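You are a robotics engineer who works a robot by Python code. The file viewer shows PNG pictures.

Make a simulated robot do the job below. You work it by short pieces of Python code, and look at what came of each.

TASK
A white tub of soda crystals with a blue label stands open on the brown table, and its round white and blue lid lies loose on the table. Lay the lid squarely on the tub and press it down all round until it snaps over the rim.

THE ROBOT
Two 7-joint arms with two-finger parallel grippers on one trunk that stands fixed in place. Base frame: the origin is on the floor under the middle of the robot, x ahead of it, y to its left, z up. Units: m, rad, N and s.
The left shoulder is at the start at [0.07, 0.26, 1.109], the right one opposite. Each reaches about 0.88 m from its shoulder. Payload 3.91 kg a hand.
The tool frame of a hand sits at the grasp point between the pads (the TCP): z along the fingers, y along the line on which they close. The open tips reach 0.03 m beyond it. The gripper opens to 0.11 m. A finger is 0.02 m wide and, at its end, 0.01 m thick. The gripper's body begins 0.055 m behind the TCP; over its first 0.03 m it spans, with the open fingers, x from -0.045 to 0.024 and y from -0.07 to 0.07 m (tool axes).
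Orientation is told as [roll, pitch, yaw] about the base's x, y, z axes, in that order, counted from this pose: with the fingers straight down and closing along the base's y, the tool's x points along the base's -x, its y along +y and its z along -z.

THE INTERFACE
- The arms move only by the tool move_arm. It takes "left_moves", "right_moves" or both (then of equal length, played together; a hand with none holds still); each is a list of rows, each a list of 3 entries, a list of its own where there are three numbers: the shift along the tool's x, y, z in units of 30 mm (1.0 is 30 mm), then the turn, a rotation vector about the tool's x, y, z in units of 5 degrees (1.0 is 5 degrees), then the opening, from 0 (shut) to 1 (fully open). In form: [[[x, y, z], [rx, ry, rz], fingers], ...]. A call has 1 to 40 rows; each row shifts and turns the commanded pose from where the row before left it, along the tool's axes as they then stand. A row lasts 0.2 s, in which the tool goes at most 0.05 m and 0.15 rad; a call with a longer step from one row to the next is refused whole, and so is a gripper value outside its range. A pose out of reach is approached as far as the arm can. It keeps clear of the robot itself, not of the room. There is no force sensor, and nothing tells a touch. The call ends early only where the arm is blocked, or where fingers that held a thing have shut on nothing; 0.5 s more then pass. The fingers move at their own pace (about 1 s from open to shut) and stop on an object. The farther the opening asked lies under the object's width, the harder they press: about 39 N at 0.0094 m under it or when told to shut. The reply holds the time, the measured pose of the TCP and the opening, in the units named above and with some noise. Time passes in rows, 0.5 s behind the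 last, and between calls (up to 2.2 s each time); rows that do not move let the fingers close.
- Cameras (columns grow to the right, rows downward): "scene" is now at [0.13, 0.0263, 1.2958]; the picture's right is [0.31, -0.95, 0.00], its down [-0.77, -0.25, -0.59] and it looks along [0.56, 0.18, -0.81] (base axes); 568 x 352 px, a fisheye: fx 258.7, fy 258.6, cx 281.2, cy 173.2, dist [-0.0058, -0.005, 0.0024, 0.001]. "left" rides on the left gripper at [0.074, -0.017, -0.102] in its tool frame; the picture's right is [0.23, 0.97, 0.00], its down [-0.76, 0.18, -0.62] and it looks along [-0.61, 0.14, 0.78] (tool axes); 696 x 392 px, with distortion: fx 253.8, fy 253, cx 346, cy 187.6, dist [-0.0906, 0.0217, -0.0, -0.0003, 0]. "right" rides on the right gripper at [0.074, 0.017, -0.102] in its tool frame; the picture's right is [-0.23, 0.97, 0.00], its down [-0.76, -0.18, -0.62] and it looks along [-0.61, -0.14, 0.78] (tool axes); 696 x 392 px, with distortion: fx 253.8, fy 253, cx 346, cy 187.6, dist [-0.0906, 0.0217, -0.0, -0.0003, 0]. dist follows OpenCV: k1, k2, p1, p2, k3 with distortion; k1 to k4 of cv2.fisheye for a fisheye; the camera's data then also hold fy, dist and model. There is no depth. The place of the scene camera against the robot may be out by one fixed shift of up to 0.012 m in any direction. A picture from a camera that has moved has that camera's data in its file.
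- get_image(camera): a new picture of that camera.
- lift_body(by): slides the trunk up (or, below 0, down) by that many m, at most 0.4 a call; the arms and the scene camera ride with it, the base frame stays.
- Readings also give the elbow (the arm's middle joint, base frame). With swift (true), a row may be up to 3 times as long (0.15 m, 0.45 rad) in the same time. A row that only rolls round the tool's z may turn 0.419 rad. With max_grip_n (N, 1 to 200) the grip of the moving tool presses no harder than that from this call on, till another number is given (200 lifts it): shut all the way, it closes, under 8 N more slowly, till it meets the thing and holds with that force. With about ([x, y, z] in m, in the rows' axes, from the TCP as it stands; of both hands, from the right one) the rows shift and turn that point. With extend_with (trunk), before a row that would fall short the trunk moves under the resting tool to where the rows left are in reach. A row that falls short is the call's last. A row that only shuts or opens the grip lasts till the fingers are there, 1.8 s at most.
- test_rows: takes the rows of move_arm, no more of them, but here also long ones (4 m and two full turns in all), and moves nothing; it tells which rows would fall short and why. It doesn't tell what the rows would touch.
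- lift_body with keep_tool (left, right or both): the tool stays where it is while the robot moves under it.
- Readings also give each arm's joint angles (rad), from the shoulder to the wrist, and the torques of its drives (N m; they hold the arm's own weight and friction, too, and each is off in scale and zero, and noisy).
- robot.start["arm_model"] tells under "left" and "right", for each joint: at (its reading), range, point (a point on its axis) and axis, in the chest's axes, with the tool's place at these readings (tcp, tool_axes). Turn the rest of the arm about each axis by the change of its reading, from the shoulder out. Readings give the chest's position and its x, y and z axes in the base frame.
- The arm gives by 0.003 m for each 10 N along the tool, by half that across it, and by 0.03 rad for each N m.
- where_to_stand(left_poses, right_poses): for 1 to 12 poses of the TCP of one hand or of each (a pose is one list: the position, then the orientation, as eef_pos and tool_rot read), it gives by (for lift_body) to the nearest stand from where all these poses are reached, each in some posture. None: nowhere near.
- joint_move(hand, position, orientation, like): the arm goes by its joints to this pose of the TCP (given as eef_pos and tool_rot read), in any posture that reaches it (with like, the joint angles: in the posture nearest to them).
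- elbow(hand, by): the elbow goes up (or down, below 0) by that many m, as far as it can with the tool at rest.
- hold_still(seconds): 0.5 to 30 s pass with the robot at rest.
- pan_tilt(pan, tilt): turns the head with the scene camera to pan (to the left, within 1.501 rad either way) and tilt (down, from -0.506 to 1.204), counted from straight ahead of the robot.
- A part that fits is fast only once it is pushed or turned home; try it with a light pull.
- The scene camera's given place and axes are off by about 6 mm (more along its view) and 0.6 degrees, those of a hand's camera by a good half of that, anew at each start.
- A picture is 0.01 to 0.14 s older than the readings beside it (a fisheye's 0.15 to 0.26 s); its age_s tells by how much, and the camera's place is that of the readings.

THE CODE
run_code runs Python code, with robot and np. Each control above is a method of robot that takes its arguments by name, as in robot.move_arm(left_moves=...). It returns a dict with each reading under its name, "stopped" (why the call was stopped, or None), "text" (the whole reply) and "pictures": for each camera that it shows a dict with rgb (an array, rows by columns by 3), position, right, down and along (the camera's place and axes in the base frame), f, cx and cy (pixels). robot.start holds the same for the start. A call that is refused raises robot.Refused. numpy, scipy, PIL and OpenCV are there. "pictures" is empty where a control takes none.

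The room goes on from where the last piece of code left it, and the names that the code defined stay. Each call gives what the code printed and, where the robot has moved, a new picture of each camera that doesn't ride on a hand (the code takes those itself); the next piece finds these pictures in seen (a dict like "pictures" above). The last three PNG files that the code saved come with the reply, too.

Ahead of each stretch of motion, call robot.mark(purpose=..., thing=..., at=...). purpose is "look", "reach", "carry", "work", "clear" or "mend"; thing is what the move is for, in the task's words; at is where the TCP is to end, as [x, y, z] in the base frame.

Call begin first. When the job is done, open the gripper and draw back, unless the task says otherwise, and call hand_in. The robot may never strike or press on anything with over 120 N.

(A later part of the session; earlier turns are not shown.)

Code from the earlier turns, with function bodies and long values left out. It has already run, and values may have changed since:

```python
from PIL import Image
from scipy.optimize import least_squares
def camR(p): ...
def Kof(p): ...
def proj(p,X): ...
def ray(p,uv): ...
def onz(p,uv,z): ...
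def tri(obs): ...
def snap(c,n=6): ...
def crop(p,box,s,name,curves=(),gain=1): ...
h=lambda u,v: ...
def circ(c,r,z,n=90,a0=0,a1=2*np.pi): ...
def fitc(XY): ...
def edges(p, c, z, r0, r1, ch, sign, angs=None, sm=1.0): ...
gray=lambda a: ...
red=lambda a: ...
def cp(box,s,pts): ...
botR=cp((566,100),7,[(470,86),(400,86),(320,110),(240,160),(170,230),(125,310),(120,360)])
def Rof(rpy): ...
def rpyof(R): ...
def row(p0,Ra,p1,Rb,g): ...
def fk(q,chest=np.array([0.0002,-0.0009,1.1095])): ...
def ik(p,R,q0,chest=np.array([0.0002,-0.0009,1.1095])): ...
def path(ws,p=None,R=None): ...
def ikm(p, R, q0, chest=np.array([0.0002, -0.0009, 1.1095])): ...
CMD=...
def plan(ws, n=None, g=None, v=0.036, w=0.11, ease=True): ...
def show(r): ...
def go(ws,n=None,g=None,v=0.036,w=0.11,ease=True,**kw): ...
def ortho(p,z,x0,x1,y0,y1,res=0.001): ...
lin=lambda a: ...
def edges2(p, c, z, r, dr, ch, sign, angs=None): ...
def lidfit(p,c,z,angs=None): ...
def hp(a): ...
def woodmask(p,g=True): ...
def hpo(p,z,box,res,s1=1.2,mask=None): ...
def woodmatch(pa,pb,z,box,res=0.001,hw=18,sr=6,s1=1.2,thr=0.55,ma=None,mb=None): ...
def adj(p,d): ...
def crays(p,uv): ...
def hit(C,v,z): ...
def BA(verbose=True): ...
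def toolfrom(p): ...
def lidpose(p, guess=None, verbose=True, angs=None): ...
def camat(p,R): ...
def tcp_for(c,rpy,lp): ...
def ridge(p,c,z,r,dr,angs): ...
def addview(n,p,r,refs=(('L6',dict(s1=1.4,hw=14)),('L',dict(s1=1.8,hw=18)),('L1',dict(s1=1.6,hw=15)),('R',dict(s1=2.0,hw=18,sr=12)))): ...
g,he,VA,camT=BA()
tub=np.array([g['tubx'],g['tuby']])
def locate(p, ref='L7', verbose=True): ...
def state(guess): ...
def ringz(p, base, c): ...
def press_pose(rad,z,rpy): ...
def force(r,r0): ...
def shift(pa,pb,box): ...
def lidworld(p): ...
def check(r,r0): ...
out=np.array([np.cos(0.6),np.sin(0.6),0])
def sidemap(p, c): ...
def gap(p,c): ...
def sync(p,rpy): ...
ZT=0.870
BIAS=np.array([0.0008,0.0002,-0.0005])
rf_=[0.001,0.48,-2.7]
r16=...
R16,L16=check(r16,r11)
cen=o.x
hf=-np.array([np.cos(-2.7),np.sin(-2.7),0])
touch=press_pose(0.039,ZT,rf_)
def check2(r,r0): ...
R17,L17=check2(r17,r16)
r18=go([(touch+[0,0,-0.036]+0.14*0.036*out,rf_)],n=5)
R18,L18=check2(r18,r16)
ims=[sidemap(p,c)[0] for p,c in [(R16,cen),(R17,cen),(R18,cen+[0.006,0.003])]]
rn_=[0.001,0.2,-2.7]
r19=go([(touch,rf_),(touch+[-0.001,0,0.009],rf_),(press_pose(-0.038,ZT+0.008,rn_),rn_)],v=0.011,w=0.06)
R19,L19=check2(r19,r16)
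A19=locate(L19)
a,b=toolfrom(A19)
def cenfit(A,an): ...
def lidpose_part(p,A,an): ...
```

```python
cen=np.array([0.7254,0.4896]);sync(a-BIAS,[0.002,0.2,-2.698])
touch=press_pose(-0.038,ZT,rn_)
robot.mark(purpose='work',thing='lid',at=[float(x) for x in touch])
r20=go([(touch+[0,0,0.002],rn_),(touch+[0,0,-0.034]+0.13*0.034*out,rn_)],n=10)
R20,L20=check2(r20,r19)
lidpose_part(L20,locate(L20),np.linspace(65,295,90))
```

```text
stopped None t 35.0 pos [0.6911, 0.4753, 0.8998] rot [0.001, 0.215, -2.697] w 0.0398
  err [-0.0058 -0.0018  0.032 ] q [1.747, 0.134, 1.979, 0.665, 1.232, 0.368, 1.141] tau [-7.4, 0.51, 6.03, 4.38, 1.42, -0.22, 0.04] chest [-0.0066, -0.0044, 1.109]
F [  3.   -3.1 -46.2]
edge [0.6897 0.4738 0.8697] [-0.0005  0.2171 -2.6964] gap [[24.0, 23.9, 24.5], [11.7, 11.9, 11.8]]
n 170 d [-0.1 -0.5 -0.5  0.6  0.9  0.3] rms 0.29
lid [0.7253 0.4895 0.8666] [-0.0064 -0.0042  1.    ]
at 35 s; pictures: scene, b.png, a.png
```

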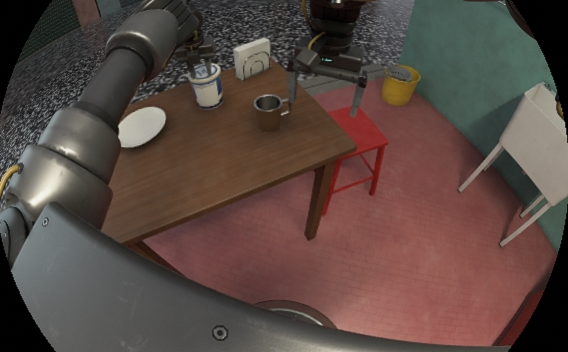

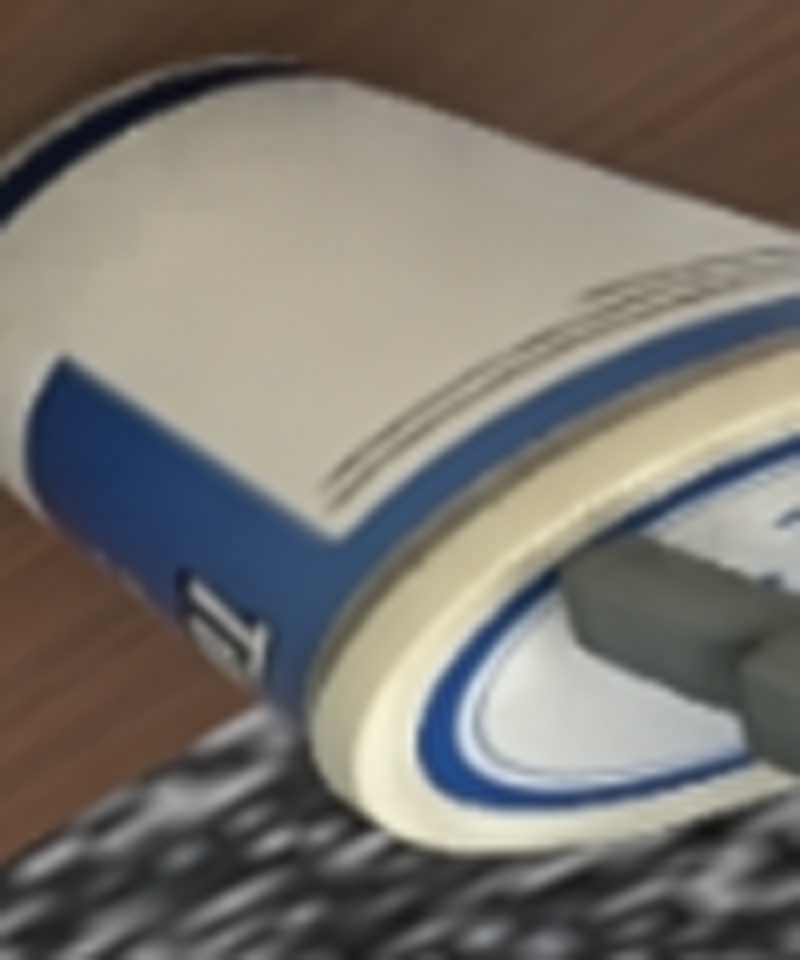

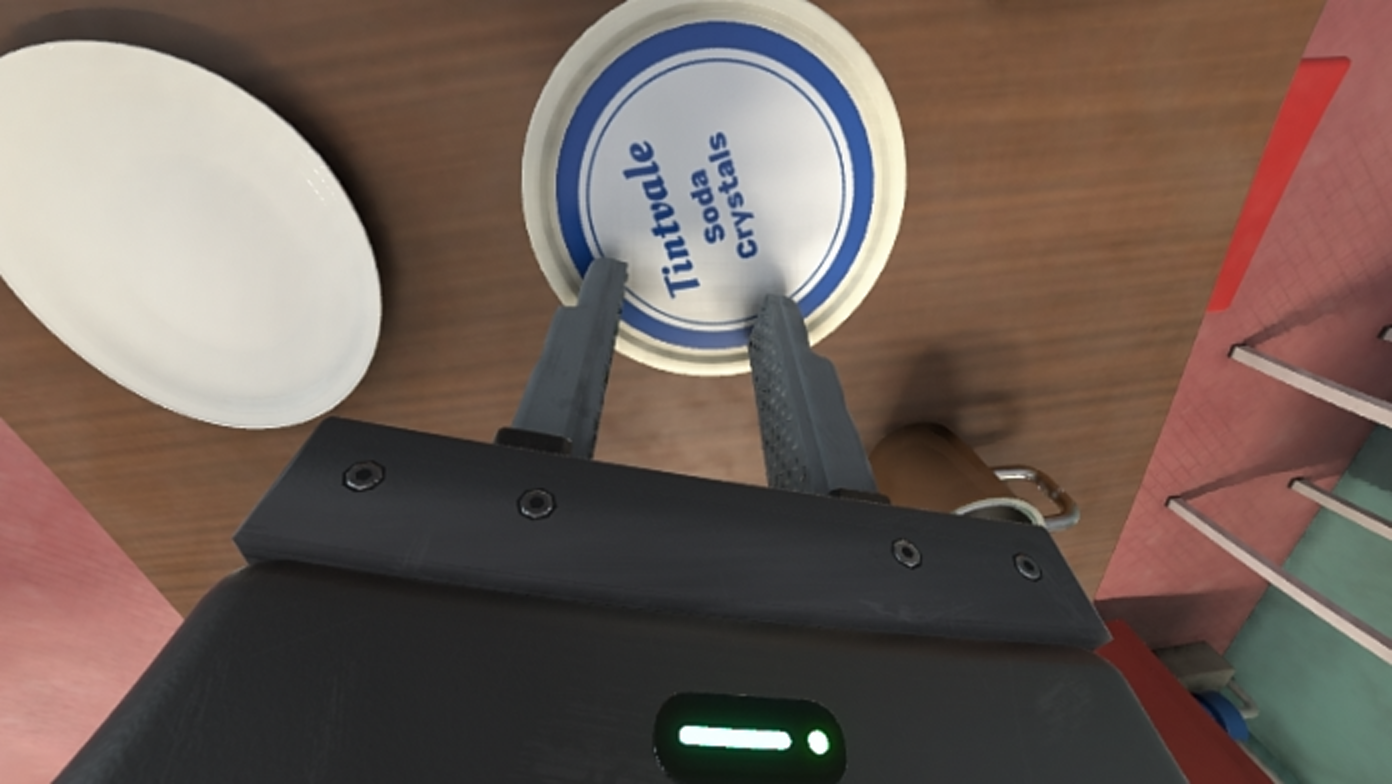

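```python
rq=[0.002,0.15,-2.7];FE=np.array([0.0095,0,0.0225])
def grip_pose(dz): return tcp_for(np.r_[cen,0.8666+dz]-0.0145*hf,rq,FE)-BIAS
robot.mark(purpose='reach',thing='lid',at=[float(x) for x in grip_pose(0)])
r21=go([(touch,rn_),(touch+[0,0,0.007],rn_),(grip_pose(0.021),rq)],n=11,g=lambda u:(0.04+0.07*float(np.clip((u-0.70)/0.15,0,1)))/0.11)
L21=snap('left',4);A21=locate(L21);a,b=toolfrom(A21)
lp=lidpose(L21,(b.T@(np.r_[cen,0.8665]-a),b.T@[0,0,1]));print('lid',a+b@lp[0],b@lp[1],'tcp-cmd',a-CMD['p'])
d=(a+b@lp[0])-(a+b@FE);print('along',d@hf,'across',d@np.cross([0,0,1],hf),'dz',d[2])
crop(L21,(0,0,696,392),2,'a.png');
```

```text
stopped None t 37.6 pos [0.7001, 0.4796, 0.9059] rot [0.003, 0.152, -2.694] w 0.11
  err [ 0.0002  0.0018 -0.003 ] q [1.77, 0.253, 2.224, 0.473, 1.227, 0.661, 1.182] tau [18.07, -0.89, -1.76, -4.03, -0.49, 0.03, 0.19] chest [0.0004, 0.0009, 1.1071]
n 171 d [ 0.7 -0.8  0.1  0.7  0.4  1.1] rms 0.32
lid in tool [0.0209 0.0004 0.0441] [ 0.1501  0.0039 -0.9887] rms 4e-05
lid [0.7253 0.4897 0.8667] [-0.0006 -0.0037  1.    ] tcp-cmd [ 0.0005  0.0004 -0.0018]
along 0.014581745173377158 across -0.00036380794881697747 dz -0.019651046409803863
at 38 s; pictures: scene, a.png
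```

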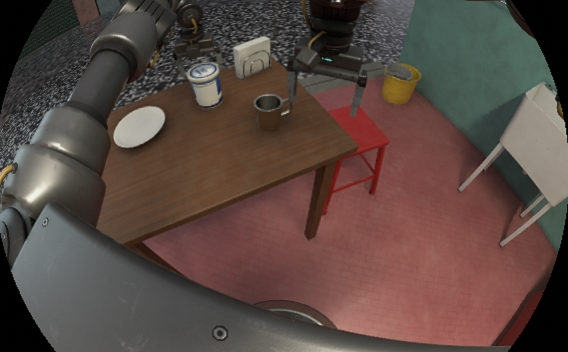

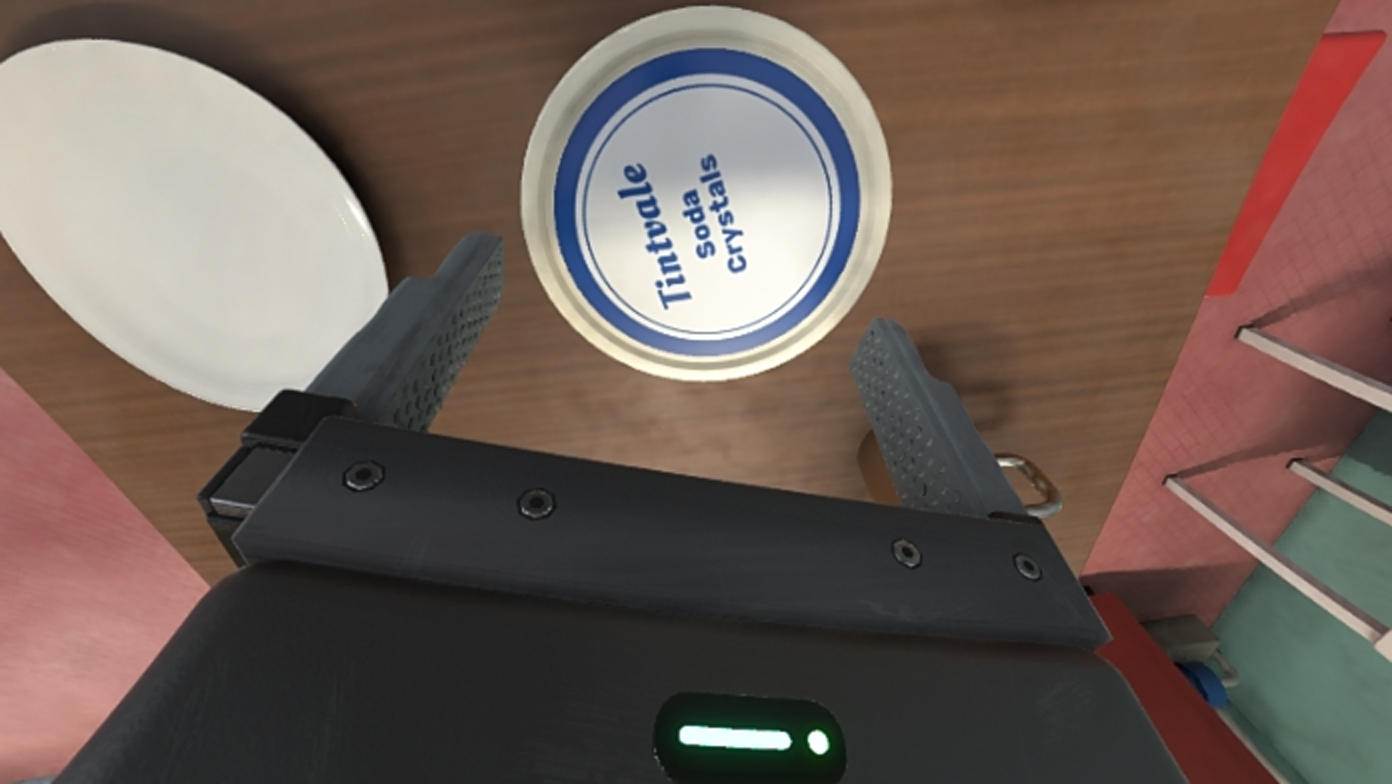

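```python
r22=go([(CMD['p']+[0,0,-0.019]-0.0004*np.cross([0,0,1],hf),rq)],n=4)
r23=robot.move_arm(left_moves=[[[0,0,0],[0,0,0],0.0]],max_grip_n=18);CMD['g']=0.0;show(r23)
R23=snap('right',4);L23=snap('left',4);A23=locate(L23);a,b=toolfrom(A23)
LP23=lidpose(L23,(b.T@(np.r_[cen,0.8665]-a),b.T@[0,0,1]));print('lid',a+b@LP23[0],b@LP23[1],'gap',gap(R23,cen))
if 0.102<r23['left_gripper_width']<0.108:
    pdown=CMD['p'].copy()
    robot.mark(purpose='work',thing='lid',at=[float(x) for x in pdown+[0,0,0.007]])
    r24=go([(pdown+[0,0,0.007],rq)],n=3)
    R24=snap('right',4);L24=snap('left',4);A24=locate(L24);a,b=toolfrom(A24)
    LP24=lidpose(L24,LP23);print('lid',a+b@LP24[0],b@LP24[1],'gap',gap(R24,cen),'F',force(r24,r23))
    Image.fromarray(np.hstack([crop(p,(576,100,696,230),6,None) for p in (R23,R24)])).save('b.png')
```

```text
stopped None t 38.6 pos [0.701, 0.4778, 0.8875] rot [0.003, 0.152, -2.694] w 0.11
  err [ 0.0009  0.0004 -0.0024] q [1.738, 0.244, 2.206, 0.48, 1.21, 0.62, 1.175] tau [18.02, -0.22, -1.58, -4.36, -0.74, 0.01, 0.06] chest [0.0006, 0.0007, 1.1071]
stopped stopped in row 1 (left hand): the held thing left the tool; the commanded pose is now the measured one t 40.7 pos [0.7011, 0.4777, 0.8876] rot [0.002, 0.148, -2.693] w 0.0773
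  err [ 0.001   0.0003 -0.0023] q [1.737, 0.251, 2.229, 0.469, 1.203, 0.642, 1.175] tau [17.98, -0.11, -1.19, -4.87, -0.69, 0.17, 0.04] chest [0.0003, 0.0005, 1.1071]
n 159 d [ 0.3 -0.8  0.1  0.1 -0.2  0.5] rms 0.4
lid in tool [ 0.0427  0.0035 -0.009 ] [ 0.0014  0.5791 -0.8152] rms 0.009
lid [0.7394 0.4921 0.9031] [ 0.143  -0.5721  0.8076] gap [[26.6, 17.3, 28.9], [8.2, 5.8, 6.8]]
at 42 s; pictures: scene
```

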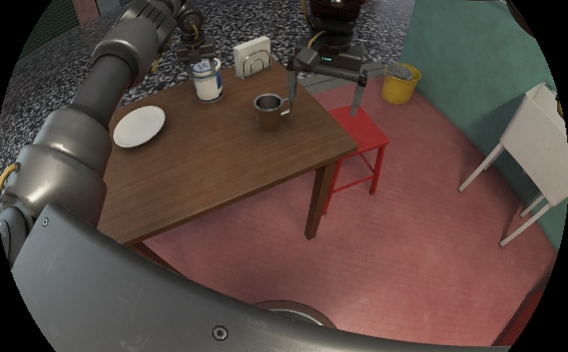

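```python
L25=snap('left',4);R25=snap('right',4);S25=snap('scene',6)
crop(L25,(0,0,696,392),2,'a.png');crop(R25,(566,100,696,240),7,'b.png');crop(S25,(165,35,255,120),11,'c.png');
```

```text
at 44 s; pictures: a.png, b.png, c.png
```

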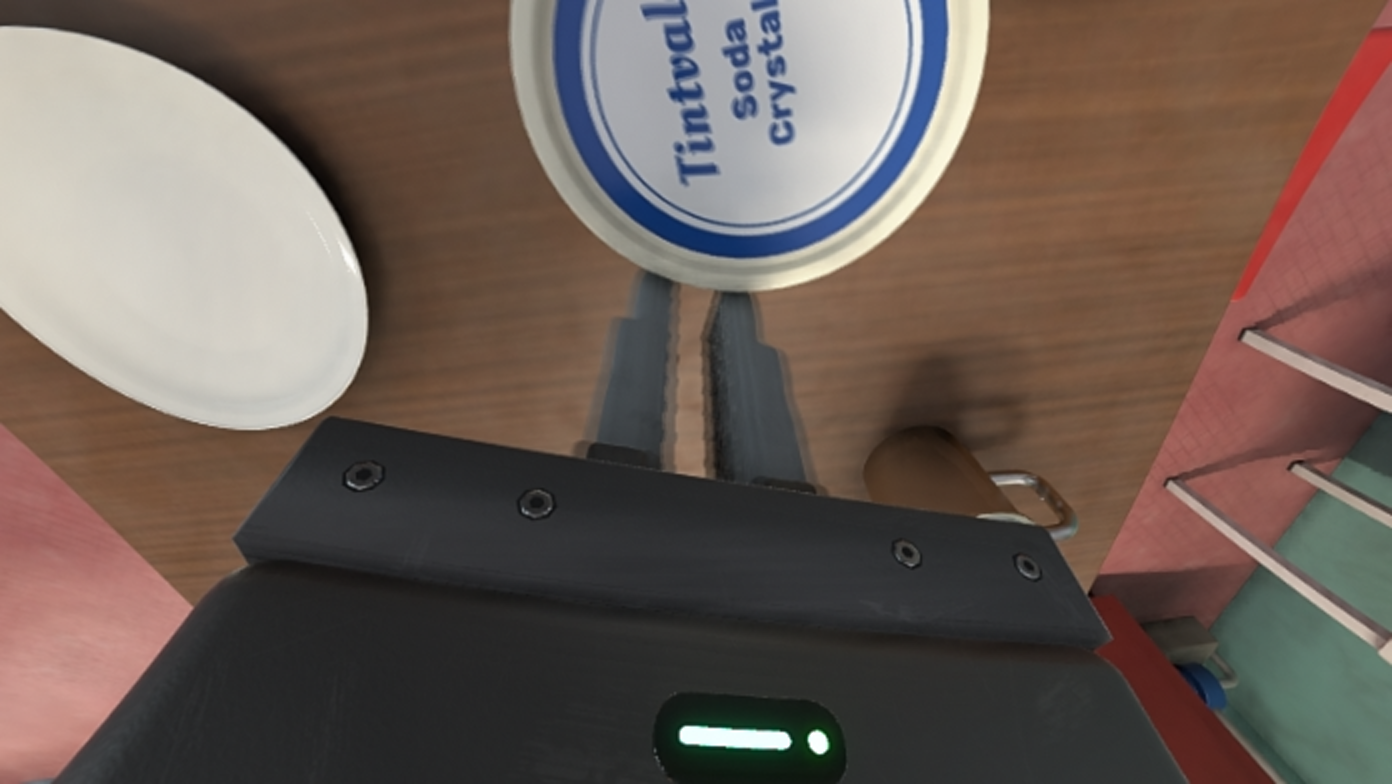

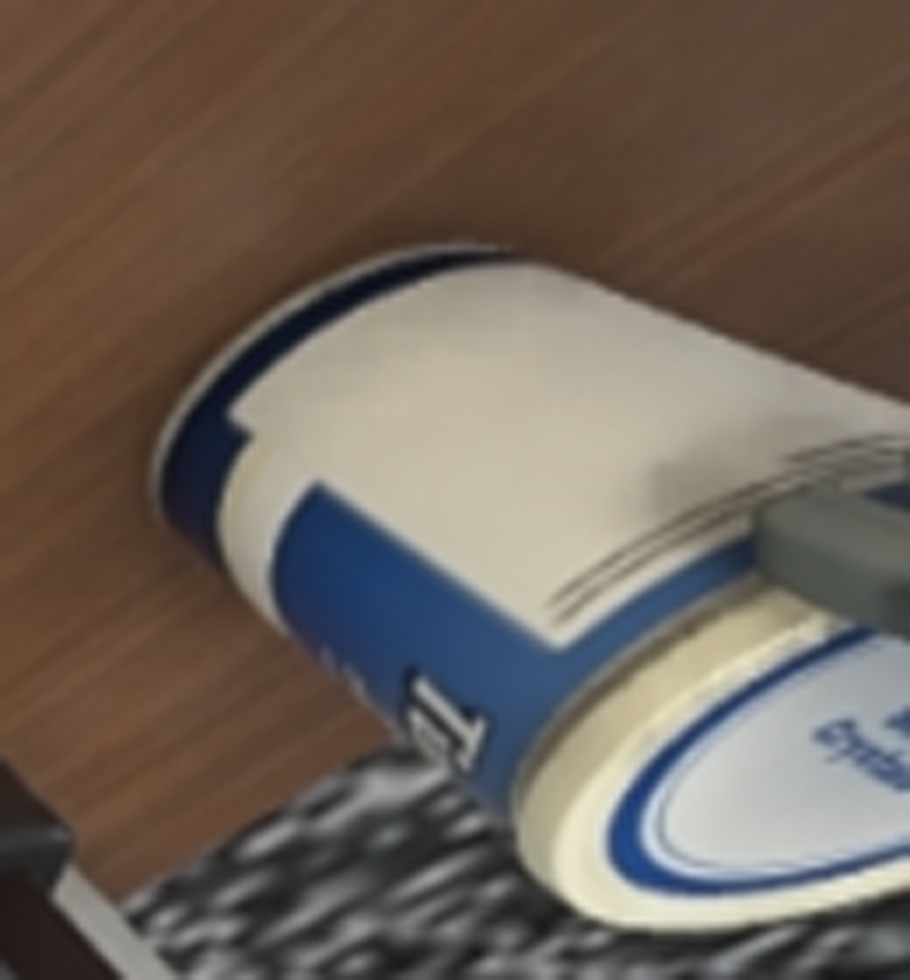

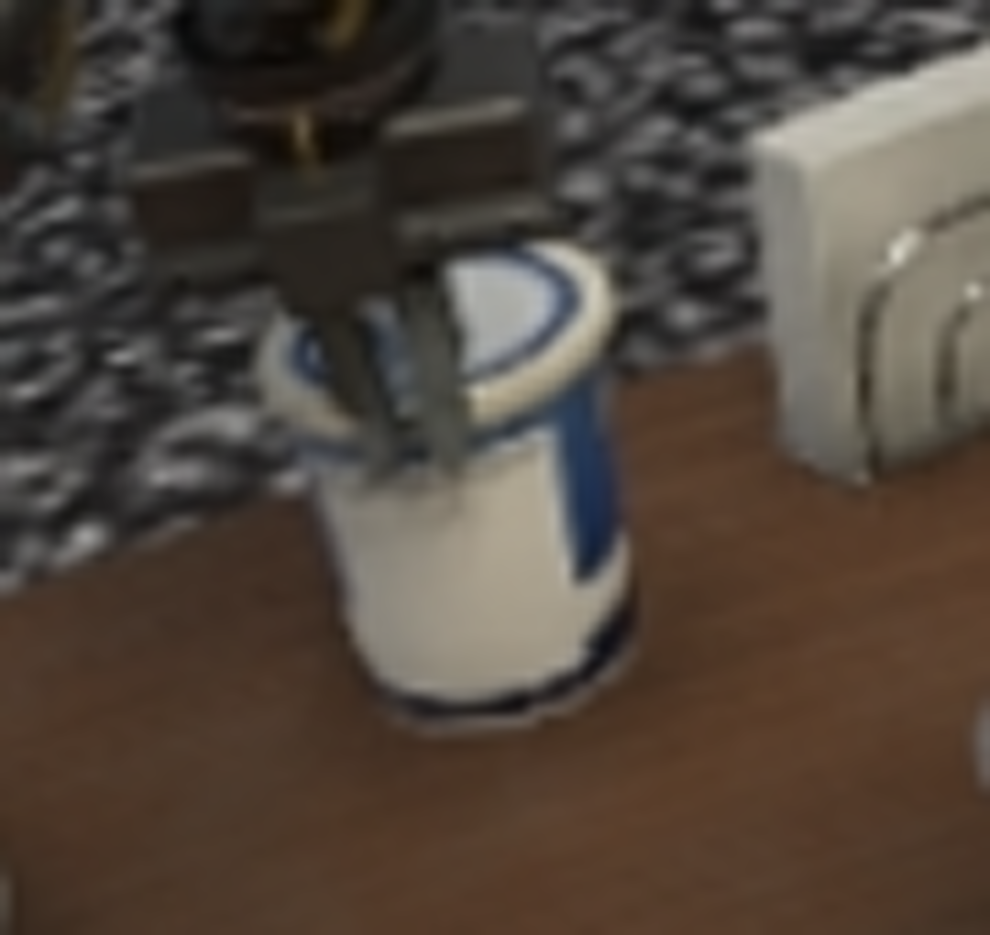

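```python
L26=snap('left',4);R26=snap('right',4);S26=snap('scene',6)
A26=locate(L26);a,b=toolfrom(A26);print('tcp',a,rpyof(b))
pts=np.array([h(*x) for x in [(510,40),(530,140),(590,235),(740,291),(860,255),(950,165),(988,40)]])
f,sd=fitc(onz(A26,pts,0.8666));print(f,sd)
cen=f[:2]
an=np.radians(np.linspace(-100,100,90))
lp=lidpose(L26,(b.T@(np.r_[cen,0.8665]-a),b.T@[0,0,1]),True,an);print('lid',a+b@lp[0],b@lp[1])
botR2=cp((566,100),7,[(500,246),(440,241),(360,262),(280,308),(205,378),(158,450),(152,500)])
print('base now',fitc(onz(adj(R26,he['R']),botR2,g['zt']))[0],'base at start',fitc(onz(VA['R'],botR,g['zt']))[0])
print('moved',cen-tub,np.linalg.norm(cen-tub),'gap',gap(R26,cen))
crop(L26,(0,0,696,392),2,'a.png');crop(L23,(0,0,696,392),2,'b.png');
Image.fromarray(np.hstack([crop(p,(566,100,696,240),6,None) for p in (R23,R26)])).save('c.png')
```

```text
n 161 d [-1.   0.1  0.3  0.7  0.7 -0.9] rms 0.34
tcp [0.7013 0.4776 0.8879] [ 0.0048  0.148  -2.6917]
[0.7628 0.5078 0.0552] 0.00048098339933440234
lid in tool [ 0.0647 -0.0008  0.0308] [ 0.1439  0.0157 -0.9895] rms 0.00012
lid [0.7627 0.5081 0.867 ] [ 0.0015 -0.0114  0.9999]
base now [0.7629 0.5096 0.0467] base at start [0.7183 0.4867 0.045 ]
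moved [0.0438 0.0213] 0.0487035028563565 gap [[24.1, 24.0, 19.6], [19.0, 12.5, 7.1]]
at 44 s; pictures: a.png, b.png, c.png
```

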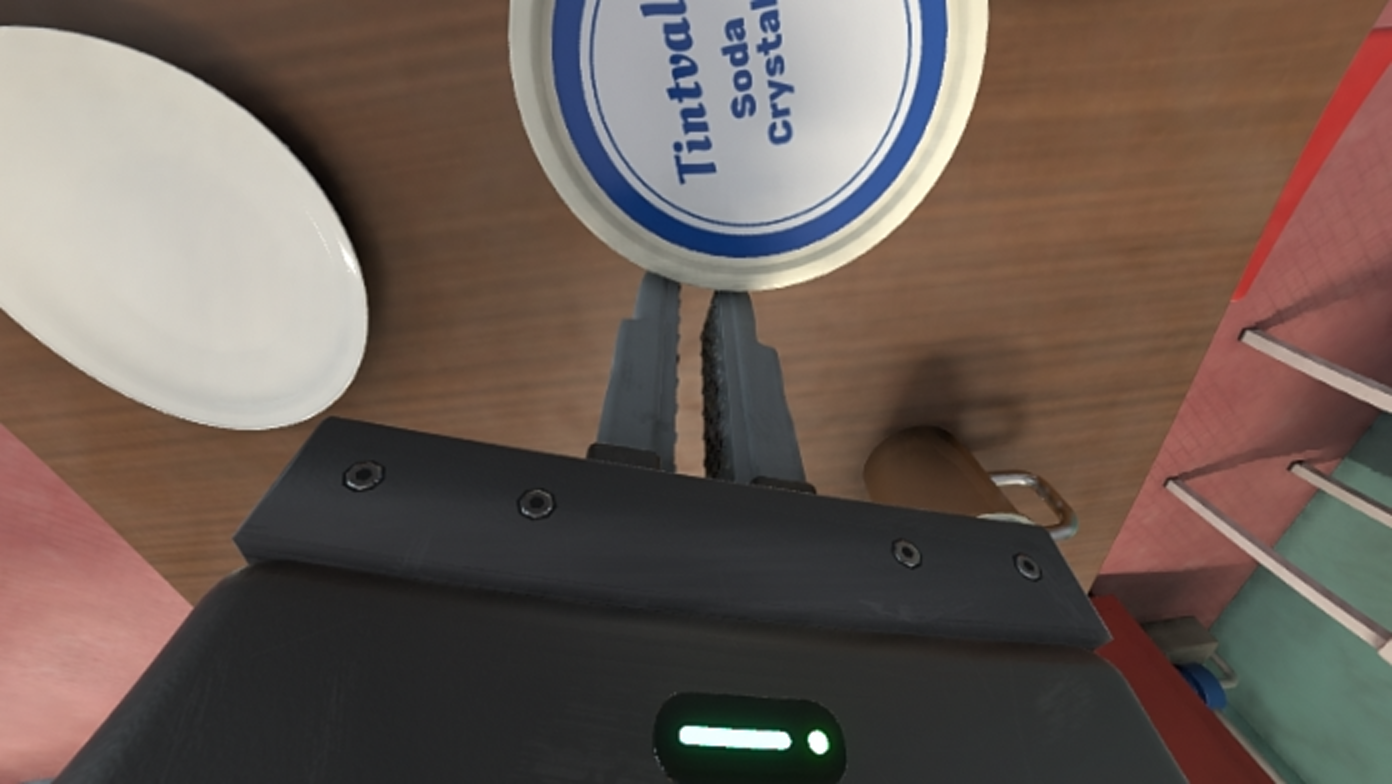

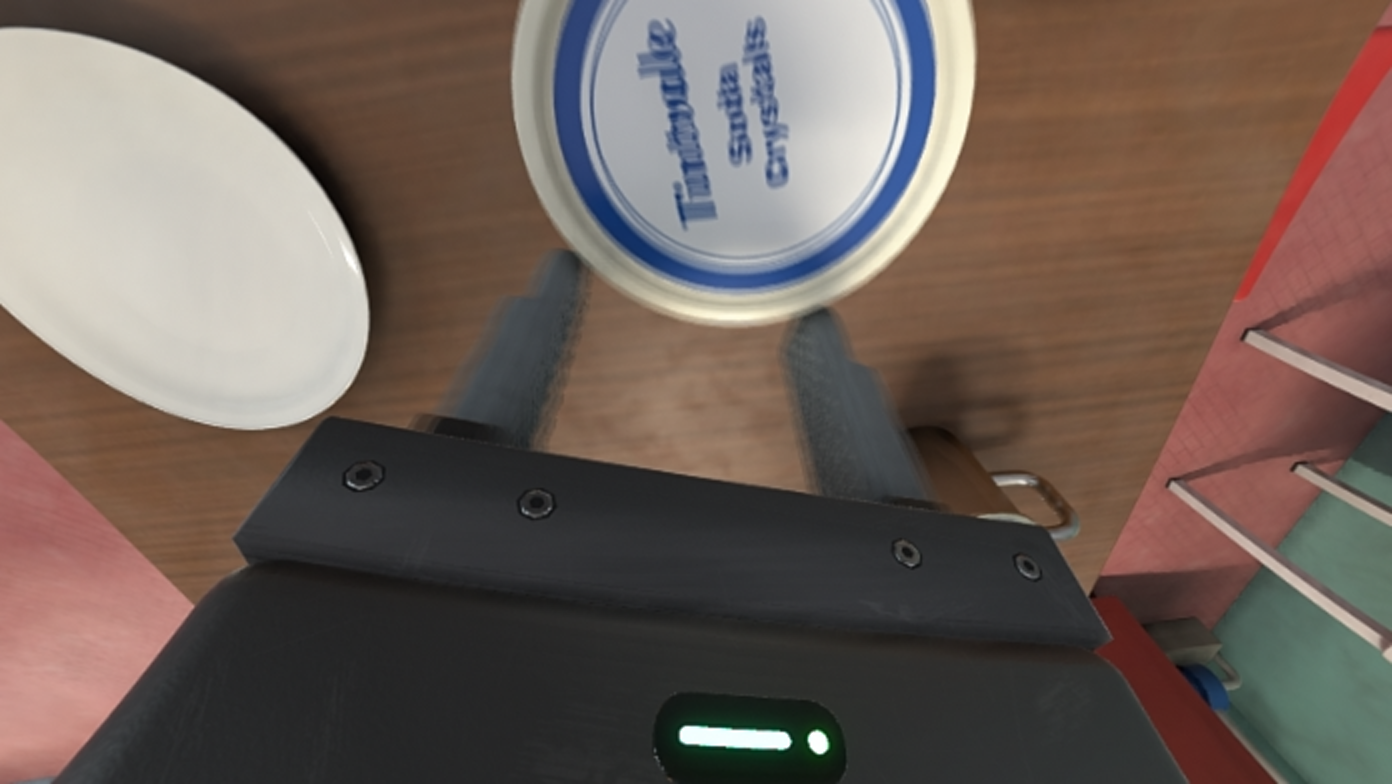

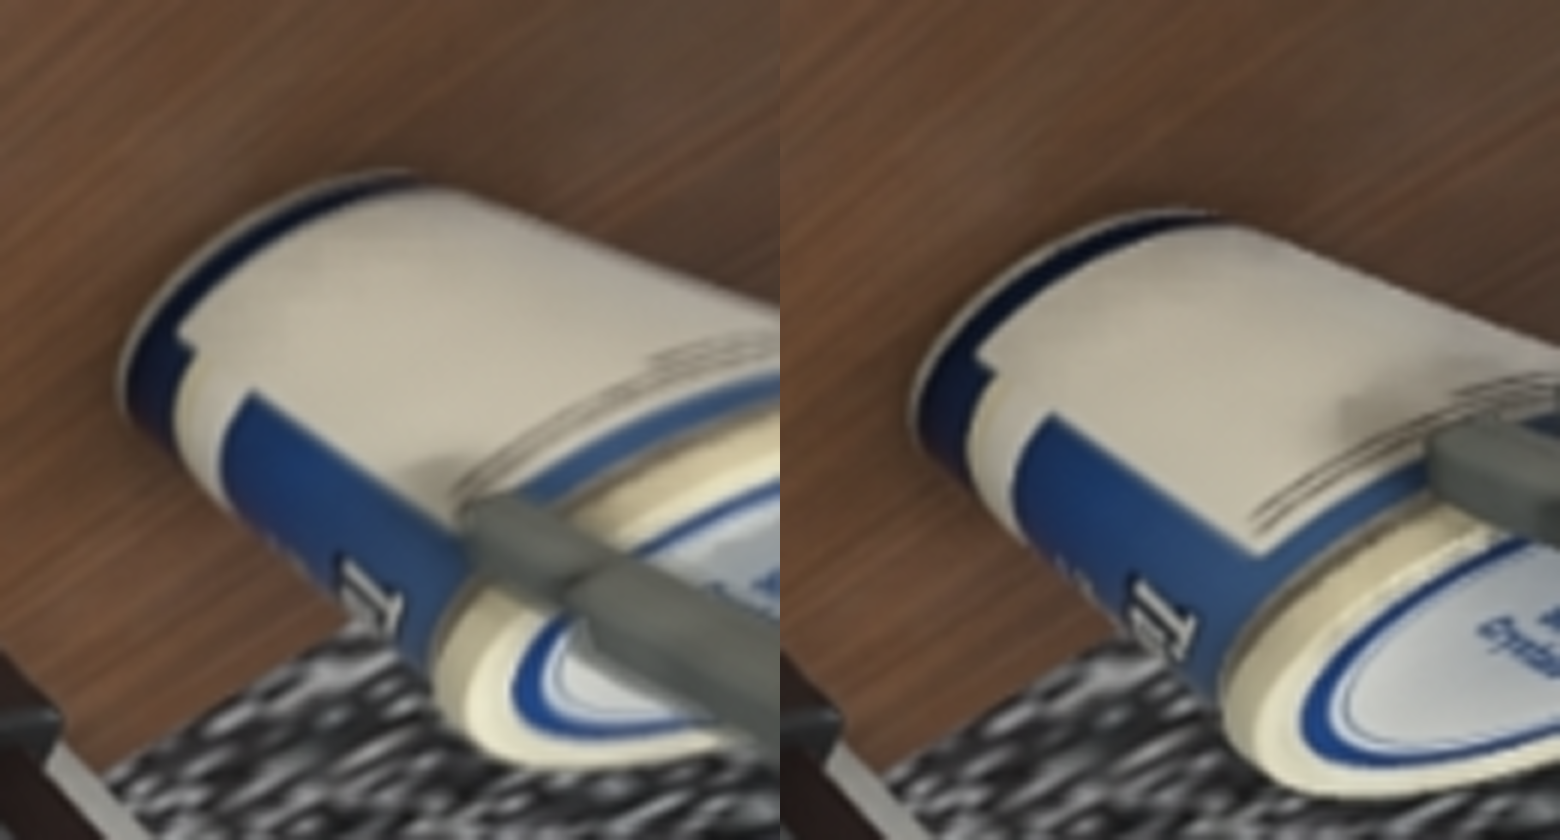

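```python
cen=np.array([0.7627,0.508])
A18=locate(L18)
print('napkin base',onz(A18,[h(884,236),h(854,155)],g['zt']))
print('napkin top',tri([(A18,h(1045,188)),(VA['S'],h(478,100))]),tri([(A18,h(1018,88)),(VA['S'],h(469,95))]))
sync(a-BIAS,[0.003,0.148,-2.696]);CMD['g']=0.1
rb_=[0.0,0.6,-2.7];BE=np.array([-0.010,0,0.020])
def far_pose(x0,dz,c=None): return tcp_for(np.r_[cen if c is None else c,0.869+dz]+x0*hf,rb_,BE)-BIAS
ws=[(CMD['p']-0.004*hf+[0,0,0.003],CMD['rpy']),(CMD['p']-0.003*hf+[0,0,0.024],[0.002,0.2,-2.7]),(far_pose(0.012,0.02),rb_)]
gf=lambda u:0.1+0.9*float(np.clip(u/0.6,0,1))
rows,new=plan(ws,g=gf,v=0.012,w=0.07)
print(len(rows),robot.test_rows(left_moves=rows+path([(far_pose(0.014,-0.002),Rof(rb_),1),(far_pose(0.014,0.015),Rof(rb_),1),(far_pose(0.012,0.015,tub),Rof(rb_),1)],new['p'],new['R']))['text'])
print(far_pose(0.012,0)+np.array([[0.01,-0.065,0.03],[0.01,0.065,0.03]])@Rof(rb_).T)
```

```text
n 73 d [-0.3 -0.5 -0.   0.1  2.6  0.1] rms 0.39
napkin base [[0.8808 0.4299 0.7385]
 [0.9046 0.4735 0.7385]]
napkin top (array([0.8826, 0.4355, 0.8643]), [array([ 1.1, -0.3]), array([-0.1,  0.1])]) (array([0.9034, 0.4646, 0.8614]), [array([ 1.5, -0.6]), array([-0.1,  0.2])])
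13 every row is in reach
[[0.765  0.5812 0.8725]
 [0.8206 0.4636 0.8725]]
at 44 s; pictures: scene
```

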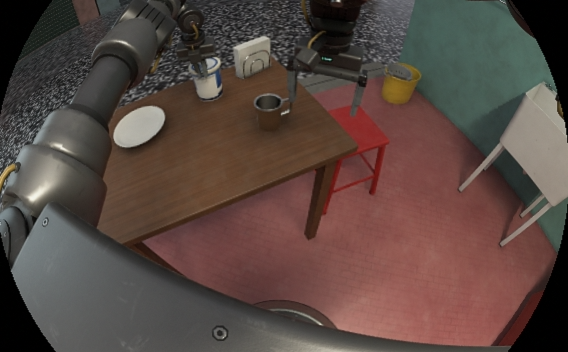

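```python
robot.mark(purpose='mend',thing='tub with its lid',at=[float(x) for x in far_pose(0.011,0)])
r27=go(ws,g=gf,v=0.012,w=0.07,max_grip_n=200)
L27=snap('left',4);A27=locate(L27,['L7','L6']);a,b=toolfrom(A27);print('tcp-cmd',a-CMD['p'],rpyof(b))
crop(L27,(0,0,696,392),2,'a.png');
an=np.radians(np.linspace(110,250,70))
def rel(p,A,an):
    a,b=toolfrom(A)
    eo=edges2(A,cen,0.8666,0.0453,0.003,gray,1,an);ei=edges2(A,cen,0.8666,0.0397,0.002,gray,-1,an)
    Xo,Xi=onz(A,eo,0.8666),onz(A,ei,0.8666)
    o=least_squares(lambda c:(np.hypot(*(Xo[:,:2]-c).T)+np.hypot(*(Xi[:,:2]-c).T))/2-g['rm'],cen,loss='soft_l1',f_scale=1e-4,x_scale=1e-3,gtol=1e-15)
    d=(a+b@BE)-np.r_[o.x,0.869];print('lid',o.x,np.std(o.fun),'x0',d@hf,'across',d@np.cross([0,0,1],hf),'dz',d[2]);return o.x,d
c27,d27=rel(L27,A27,np.radians(np.linspace(-45,95,70)))
R27=snap('right',4);print(gap(R27,cen))
```

```text
stopped None t 47.3 pos [0.7707, 0.512, 0.9121] rot [-0.004, 0.601, -2.699] w 0.1102
  err [0.0007 0.0004 0.0004] q [1.709, 0.044, 1.885, 0.782, 0.883, 0.066, 1.079] tau [18.19, 0.16, -4.81, -2.23, -1.72, -0.12, 0.02] chest [0.0004, 0.0007, 1.1071]
n 89 d [ 0.8 -0.3 -0.   0.2  0.9  0.4] rms 0.38
tcp-cmd [-0.0008 -0.0011 -0.    ] [-0.0063  0.603  -2.6991]
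lid [0.7634 0.5084] 3.716709907115829e-05 x0 0.009292508632185852 across -0.00045336411354782044 dz 0.020486265884180455
[[24.0, 23.9, 19.6], [12.1, 12.3, 7.3]]
at 47 s; pictures: scene, a.png
```

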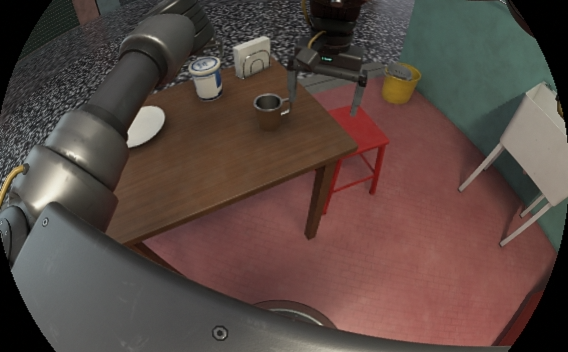

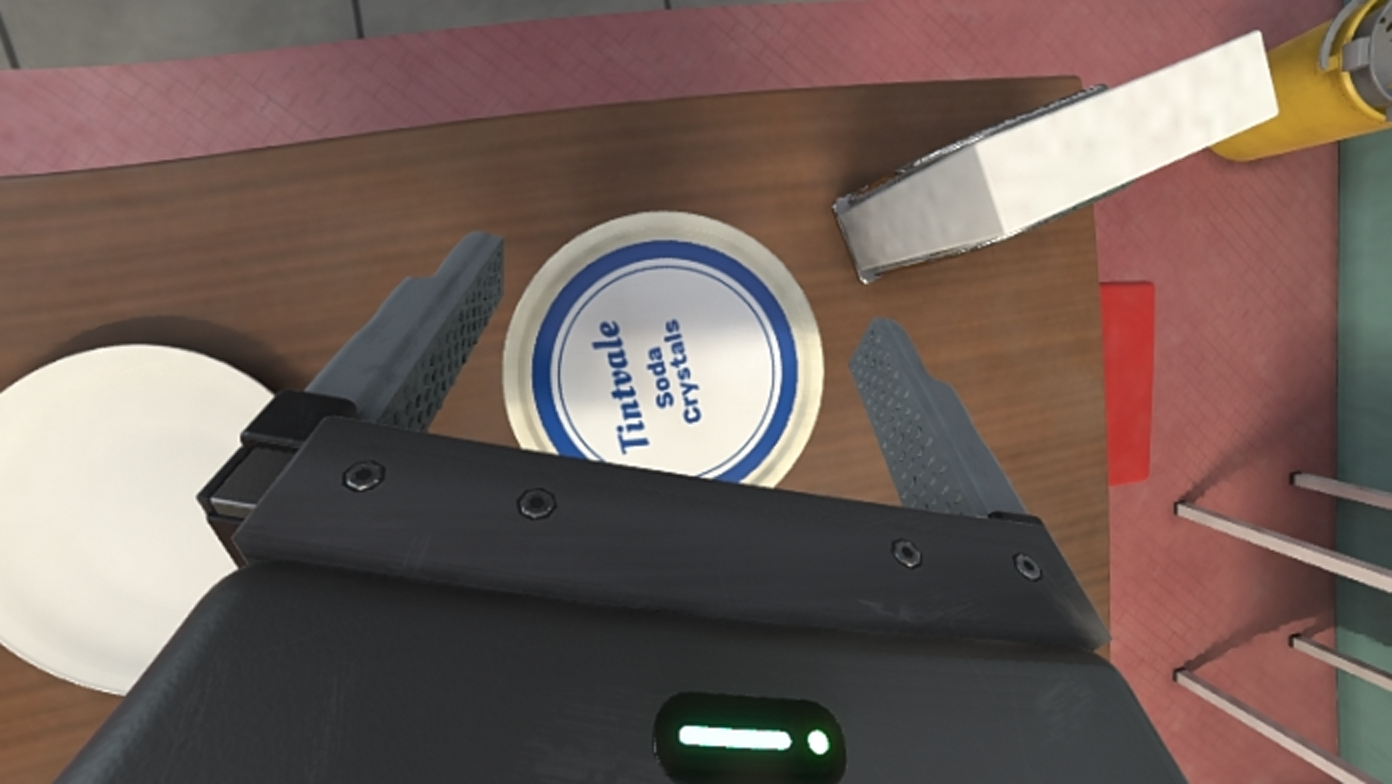

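```python
cen=c27;ac=np.cross([0,0,1],hf);rb_=[0.004,0.6,-2.7]
r28=go([(CMD['p']+(0.0105-d27@hf)*hf-(d27@ac)*ac+[0,0,-0.009],rb_),(CMD['p']+(0.0105-d27@hf)*hf-(d27@ac)*ac+[0,0,-0.0205],rb_)],n=5)
L28=snap('left',4);A28=locate(L28,['L7','L6']);c28,d28=rel(L28,A28,np.radians(np.linspace(-40,90,70)))
crop(L28,(0,0,696,392),2,'a.png');R28=snap('right',4);crop(R28,(566,100,696,250),6,'b.png');
```

```text
stopped None t 48.6 pos [0.771, 0.513, 0.8904] rot [0.003, 0.602, -2.691] w 0.1102
  err [ 0.0001  0.0004 -0.0008] q [1.674, 0.058, 1.902, 0.756, 0.857, 0.056, 1.091] tau [18.41, 0.88, -4.13, -2.31, -1.81, -0.07, 0.1] chest [0.0004, 0.0004, 1.1071]
n 95 d [ 0.4  0.4 -0.7  3.1 -1.2  1.3] rms 0.43
lid [0.7633 0.5084] 3.581780177000488e-05 x0 0.011442311741959631 across -0.0004942553723974777 dz 0.0005312846821730055
at 49 s; pictures: scene, a.png, b.png
```

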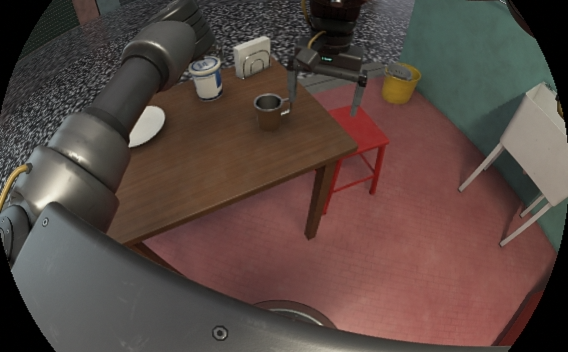

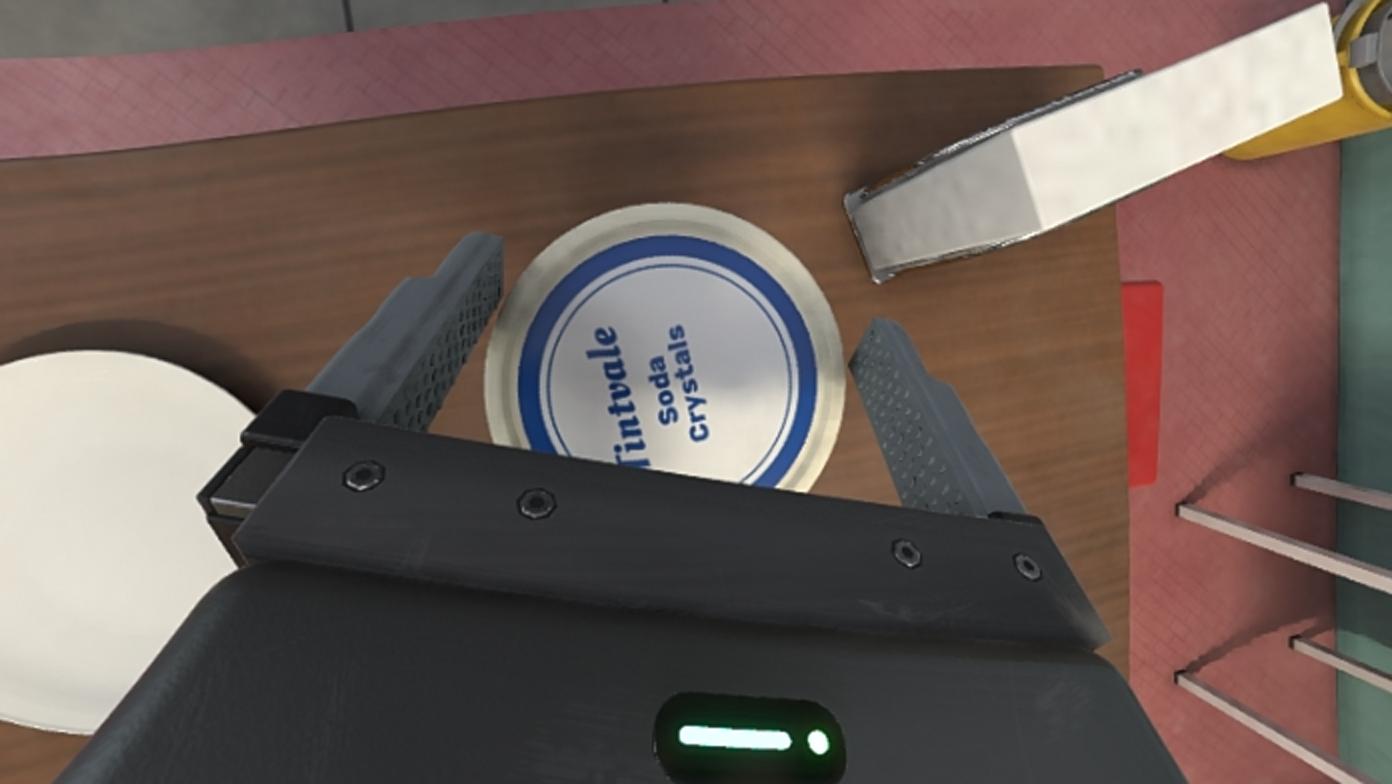

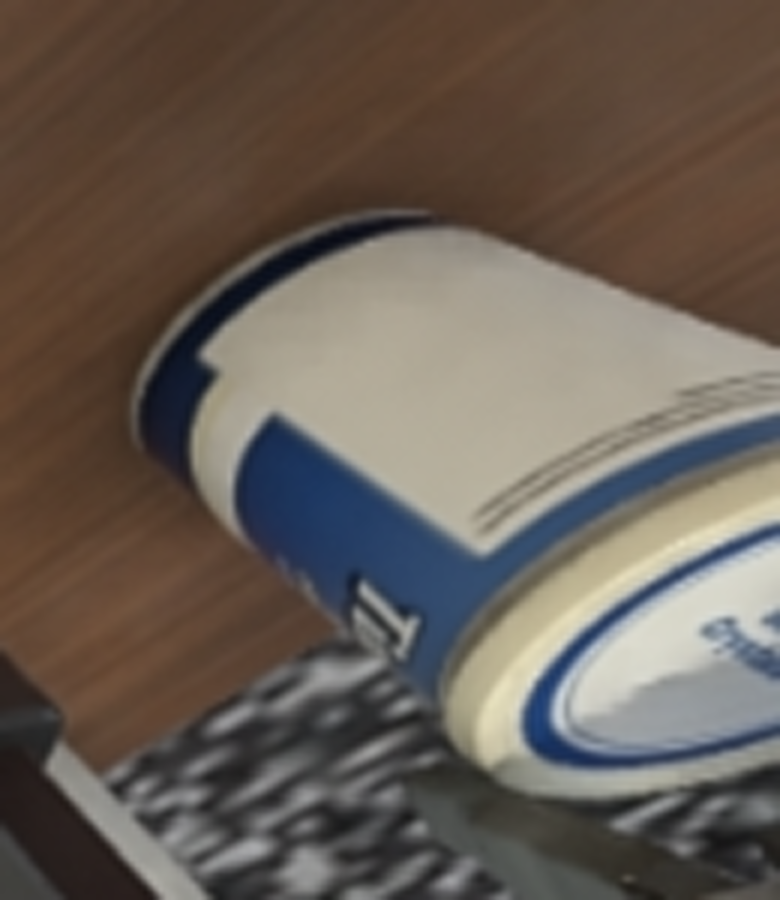

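```python
rows,new=plan([(CMD['p']-0.003*hf+0.0003*ac+[0,0,-0.0008],rb_)],n=2)
gq=0.1035/0.11
r29=robot.move_arm(left_moves=rows+[[[0,0,0],[0,0,0],gq]]);CMD.update(new);CMD['g']=gq;show(r29)
L29=snap('left',4);A29=locate(L29,['L7','L6']);c29,d29=rel(L29,A29,np.radians(np.linspace(-40,90,70)))
crop(L29,(0,0,696,392),2,'a.png');R29=snap('right',4);
```

```text
stopped None t 50.1 pos [0.7696, 0.5117, 0.8906] rot [0.005, 0.6, -2.693] w 0.1081
  err [0.0015 0.0002 0.0002] q [1.674, 0.045, 1.897, 0.784, 0.857, 0.04, 1.084] tau [18.67, 0.78, -4.35, -2.66, -1.69, -0.07, 0.18] chest [0.0003, 0.0005, 1.1071]
n 103 d [ 1.   0.8 -0.1  2.9 -2.4  1.5] rms 0.47
lid [0.7635 0.5083] 3.755935376018861e-05 x0 0.008553695374092868 across 0.00015673926091398012 dz -0.0010218407614945857
at 50 s; pictures: scene, a.png
```

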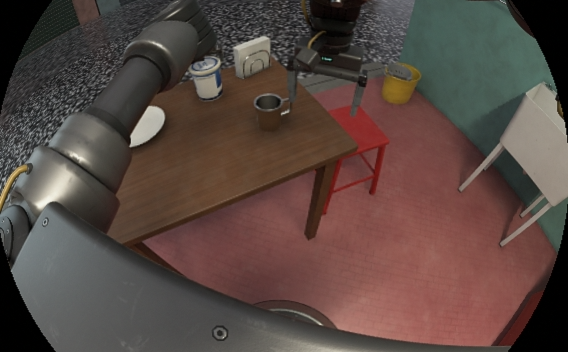

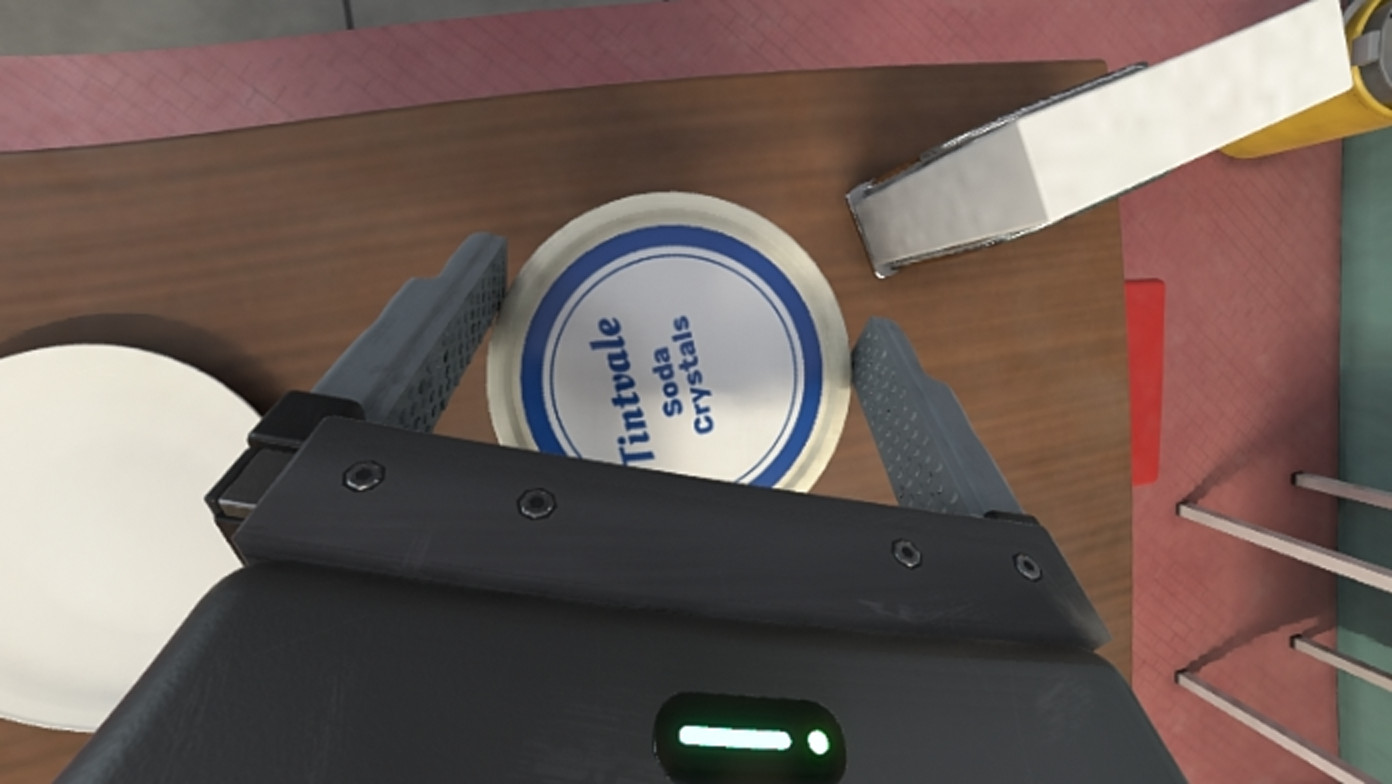

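```python
pdown=CMD['p'].copy();cen=c29
robot.mark(purpose='work',thing='lid',at=[float(x) for x in pdown+[0,0,0.008]])
r30=go([(pdown+[0,0,0.008],rb_)],n=3)
R30=snap('right',4);L30=snap('left',4);A30=locate(L30,['L7','L6'])
an=np.radians(np.linspace(65,295,90))
a,b=toolfrom(A29);LP29=lidpose(L29,(b.T@(np.r_[cen,0.8665]-a),b.T@[0,0,1]),True,an);print('lid',a+b@LP29[0],b@LP29[1])
a,b=toolfrom(A30);LP30=lidpose(L30,LP29,True,an);print('lid',a+b@LP30[0],b@LP30[1],'F',force(r30,r29))
Image.fromarray(np.hstack([crop(p,(576,120,696,245),6,None) for p in (R29,R30)])).save('b.png')
```

```text
stopped None t 51.9 pos [0.7683, 0.5106, 0.8988] rot [0.007, 0.6, -2.691] w 0.1081
  err [ 0.0002 -0.0009  0.0004] q [1.691, 0.038, 1.888, 0.798, 0.871, 0.042, 1.079] tau [20.95, 0.15, -5.79, -3.07, -2.43, -0.3, -0.05] chest [0.0012, 0.0007, 1.1076]
n 98 d [ 1.1  0.8 -0.2  2.9  0.2  1.9] rms 0.51
lid in tool [-0.0177  0.0001  0.0159] [ 0.5657  0.0081 -0.8246] rms 3e-05
lid [0.7634 0.5082 0.867 ] [ 0.0011 -0.0057  1.    ]
lid in tool [-0.0177  0.0001  0.016 ] [ 0.5603  0.009  -0.8283] rms 3e-05
lid [0.7629 0.5078 0.8757] [-0.0048 -0.0088  1.    ] F [0.6699 0.6433 3.6102]
at 52 s; pictures: scene, b.png
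```

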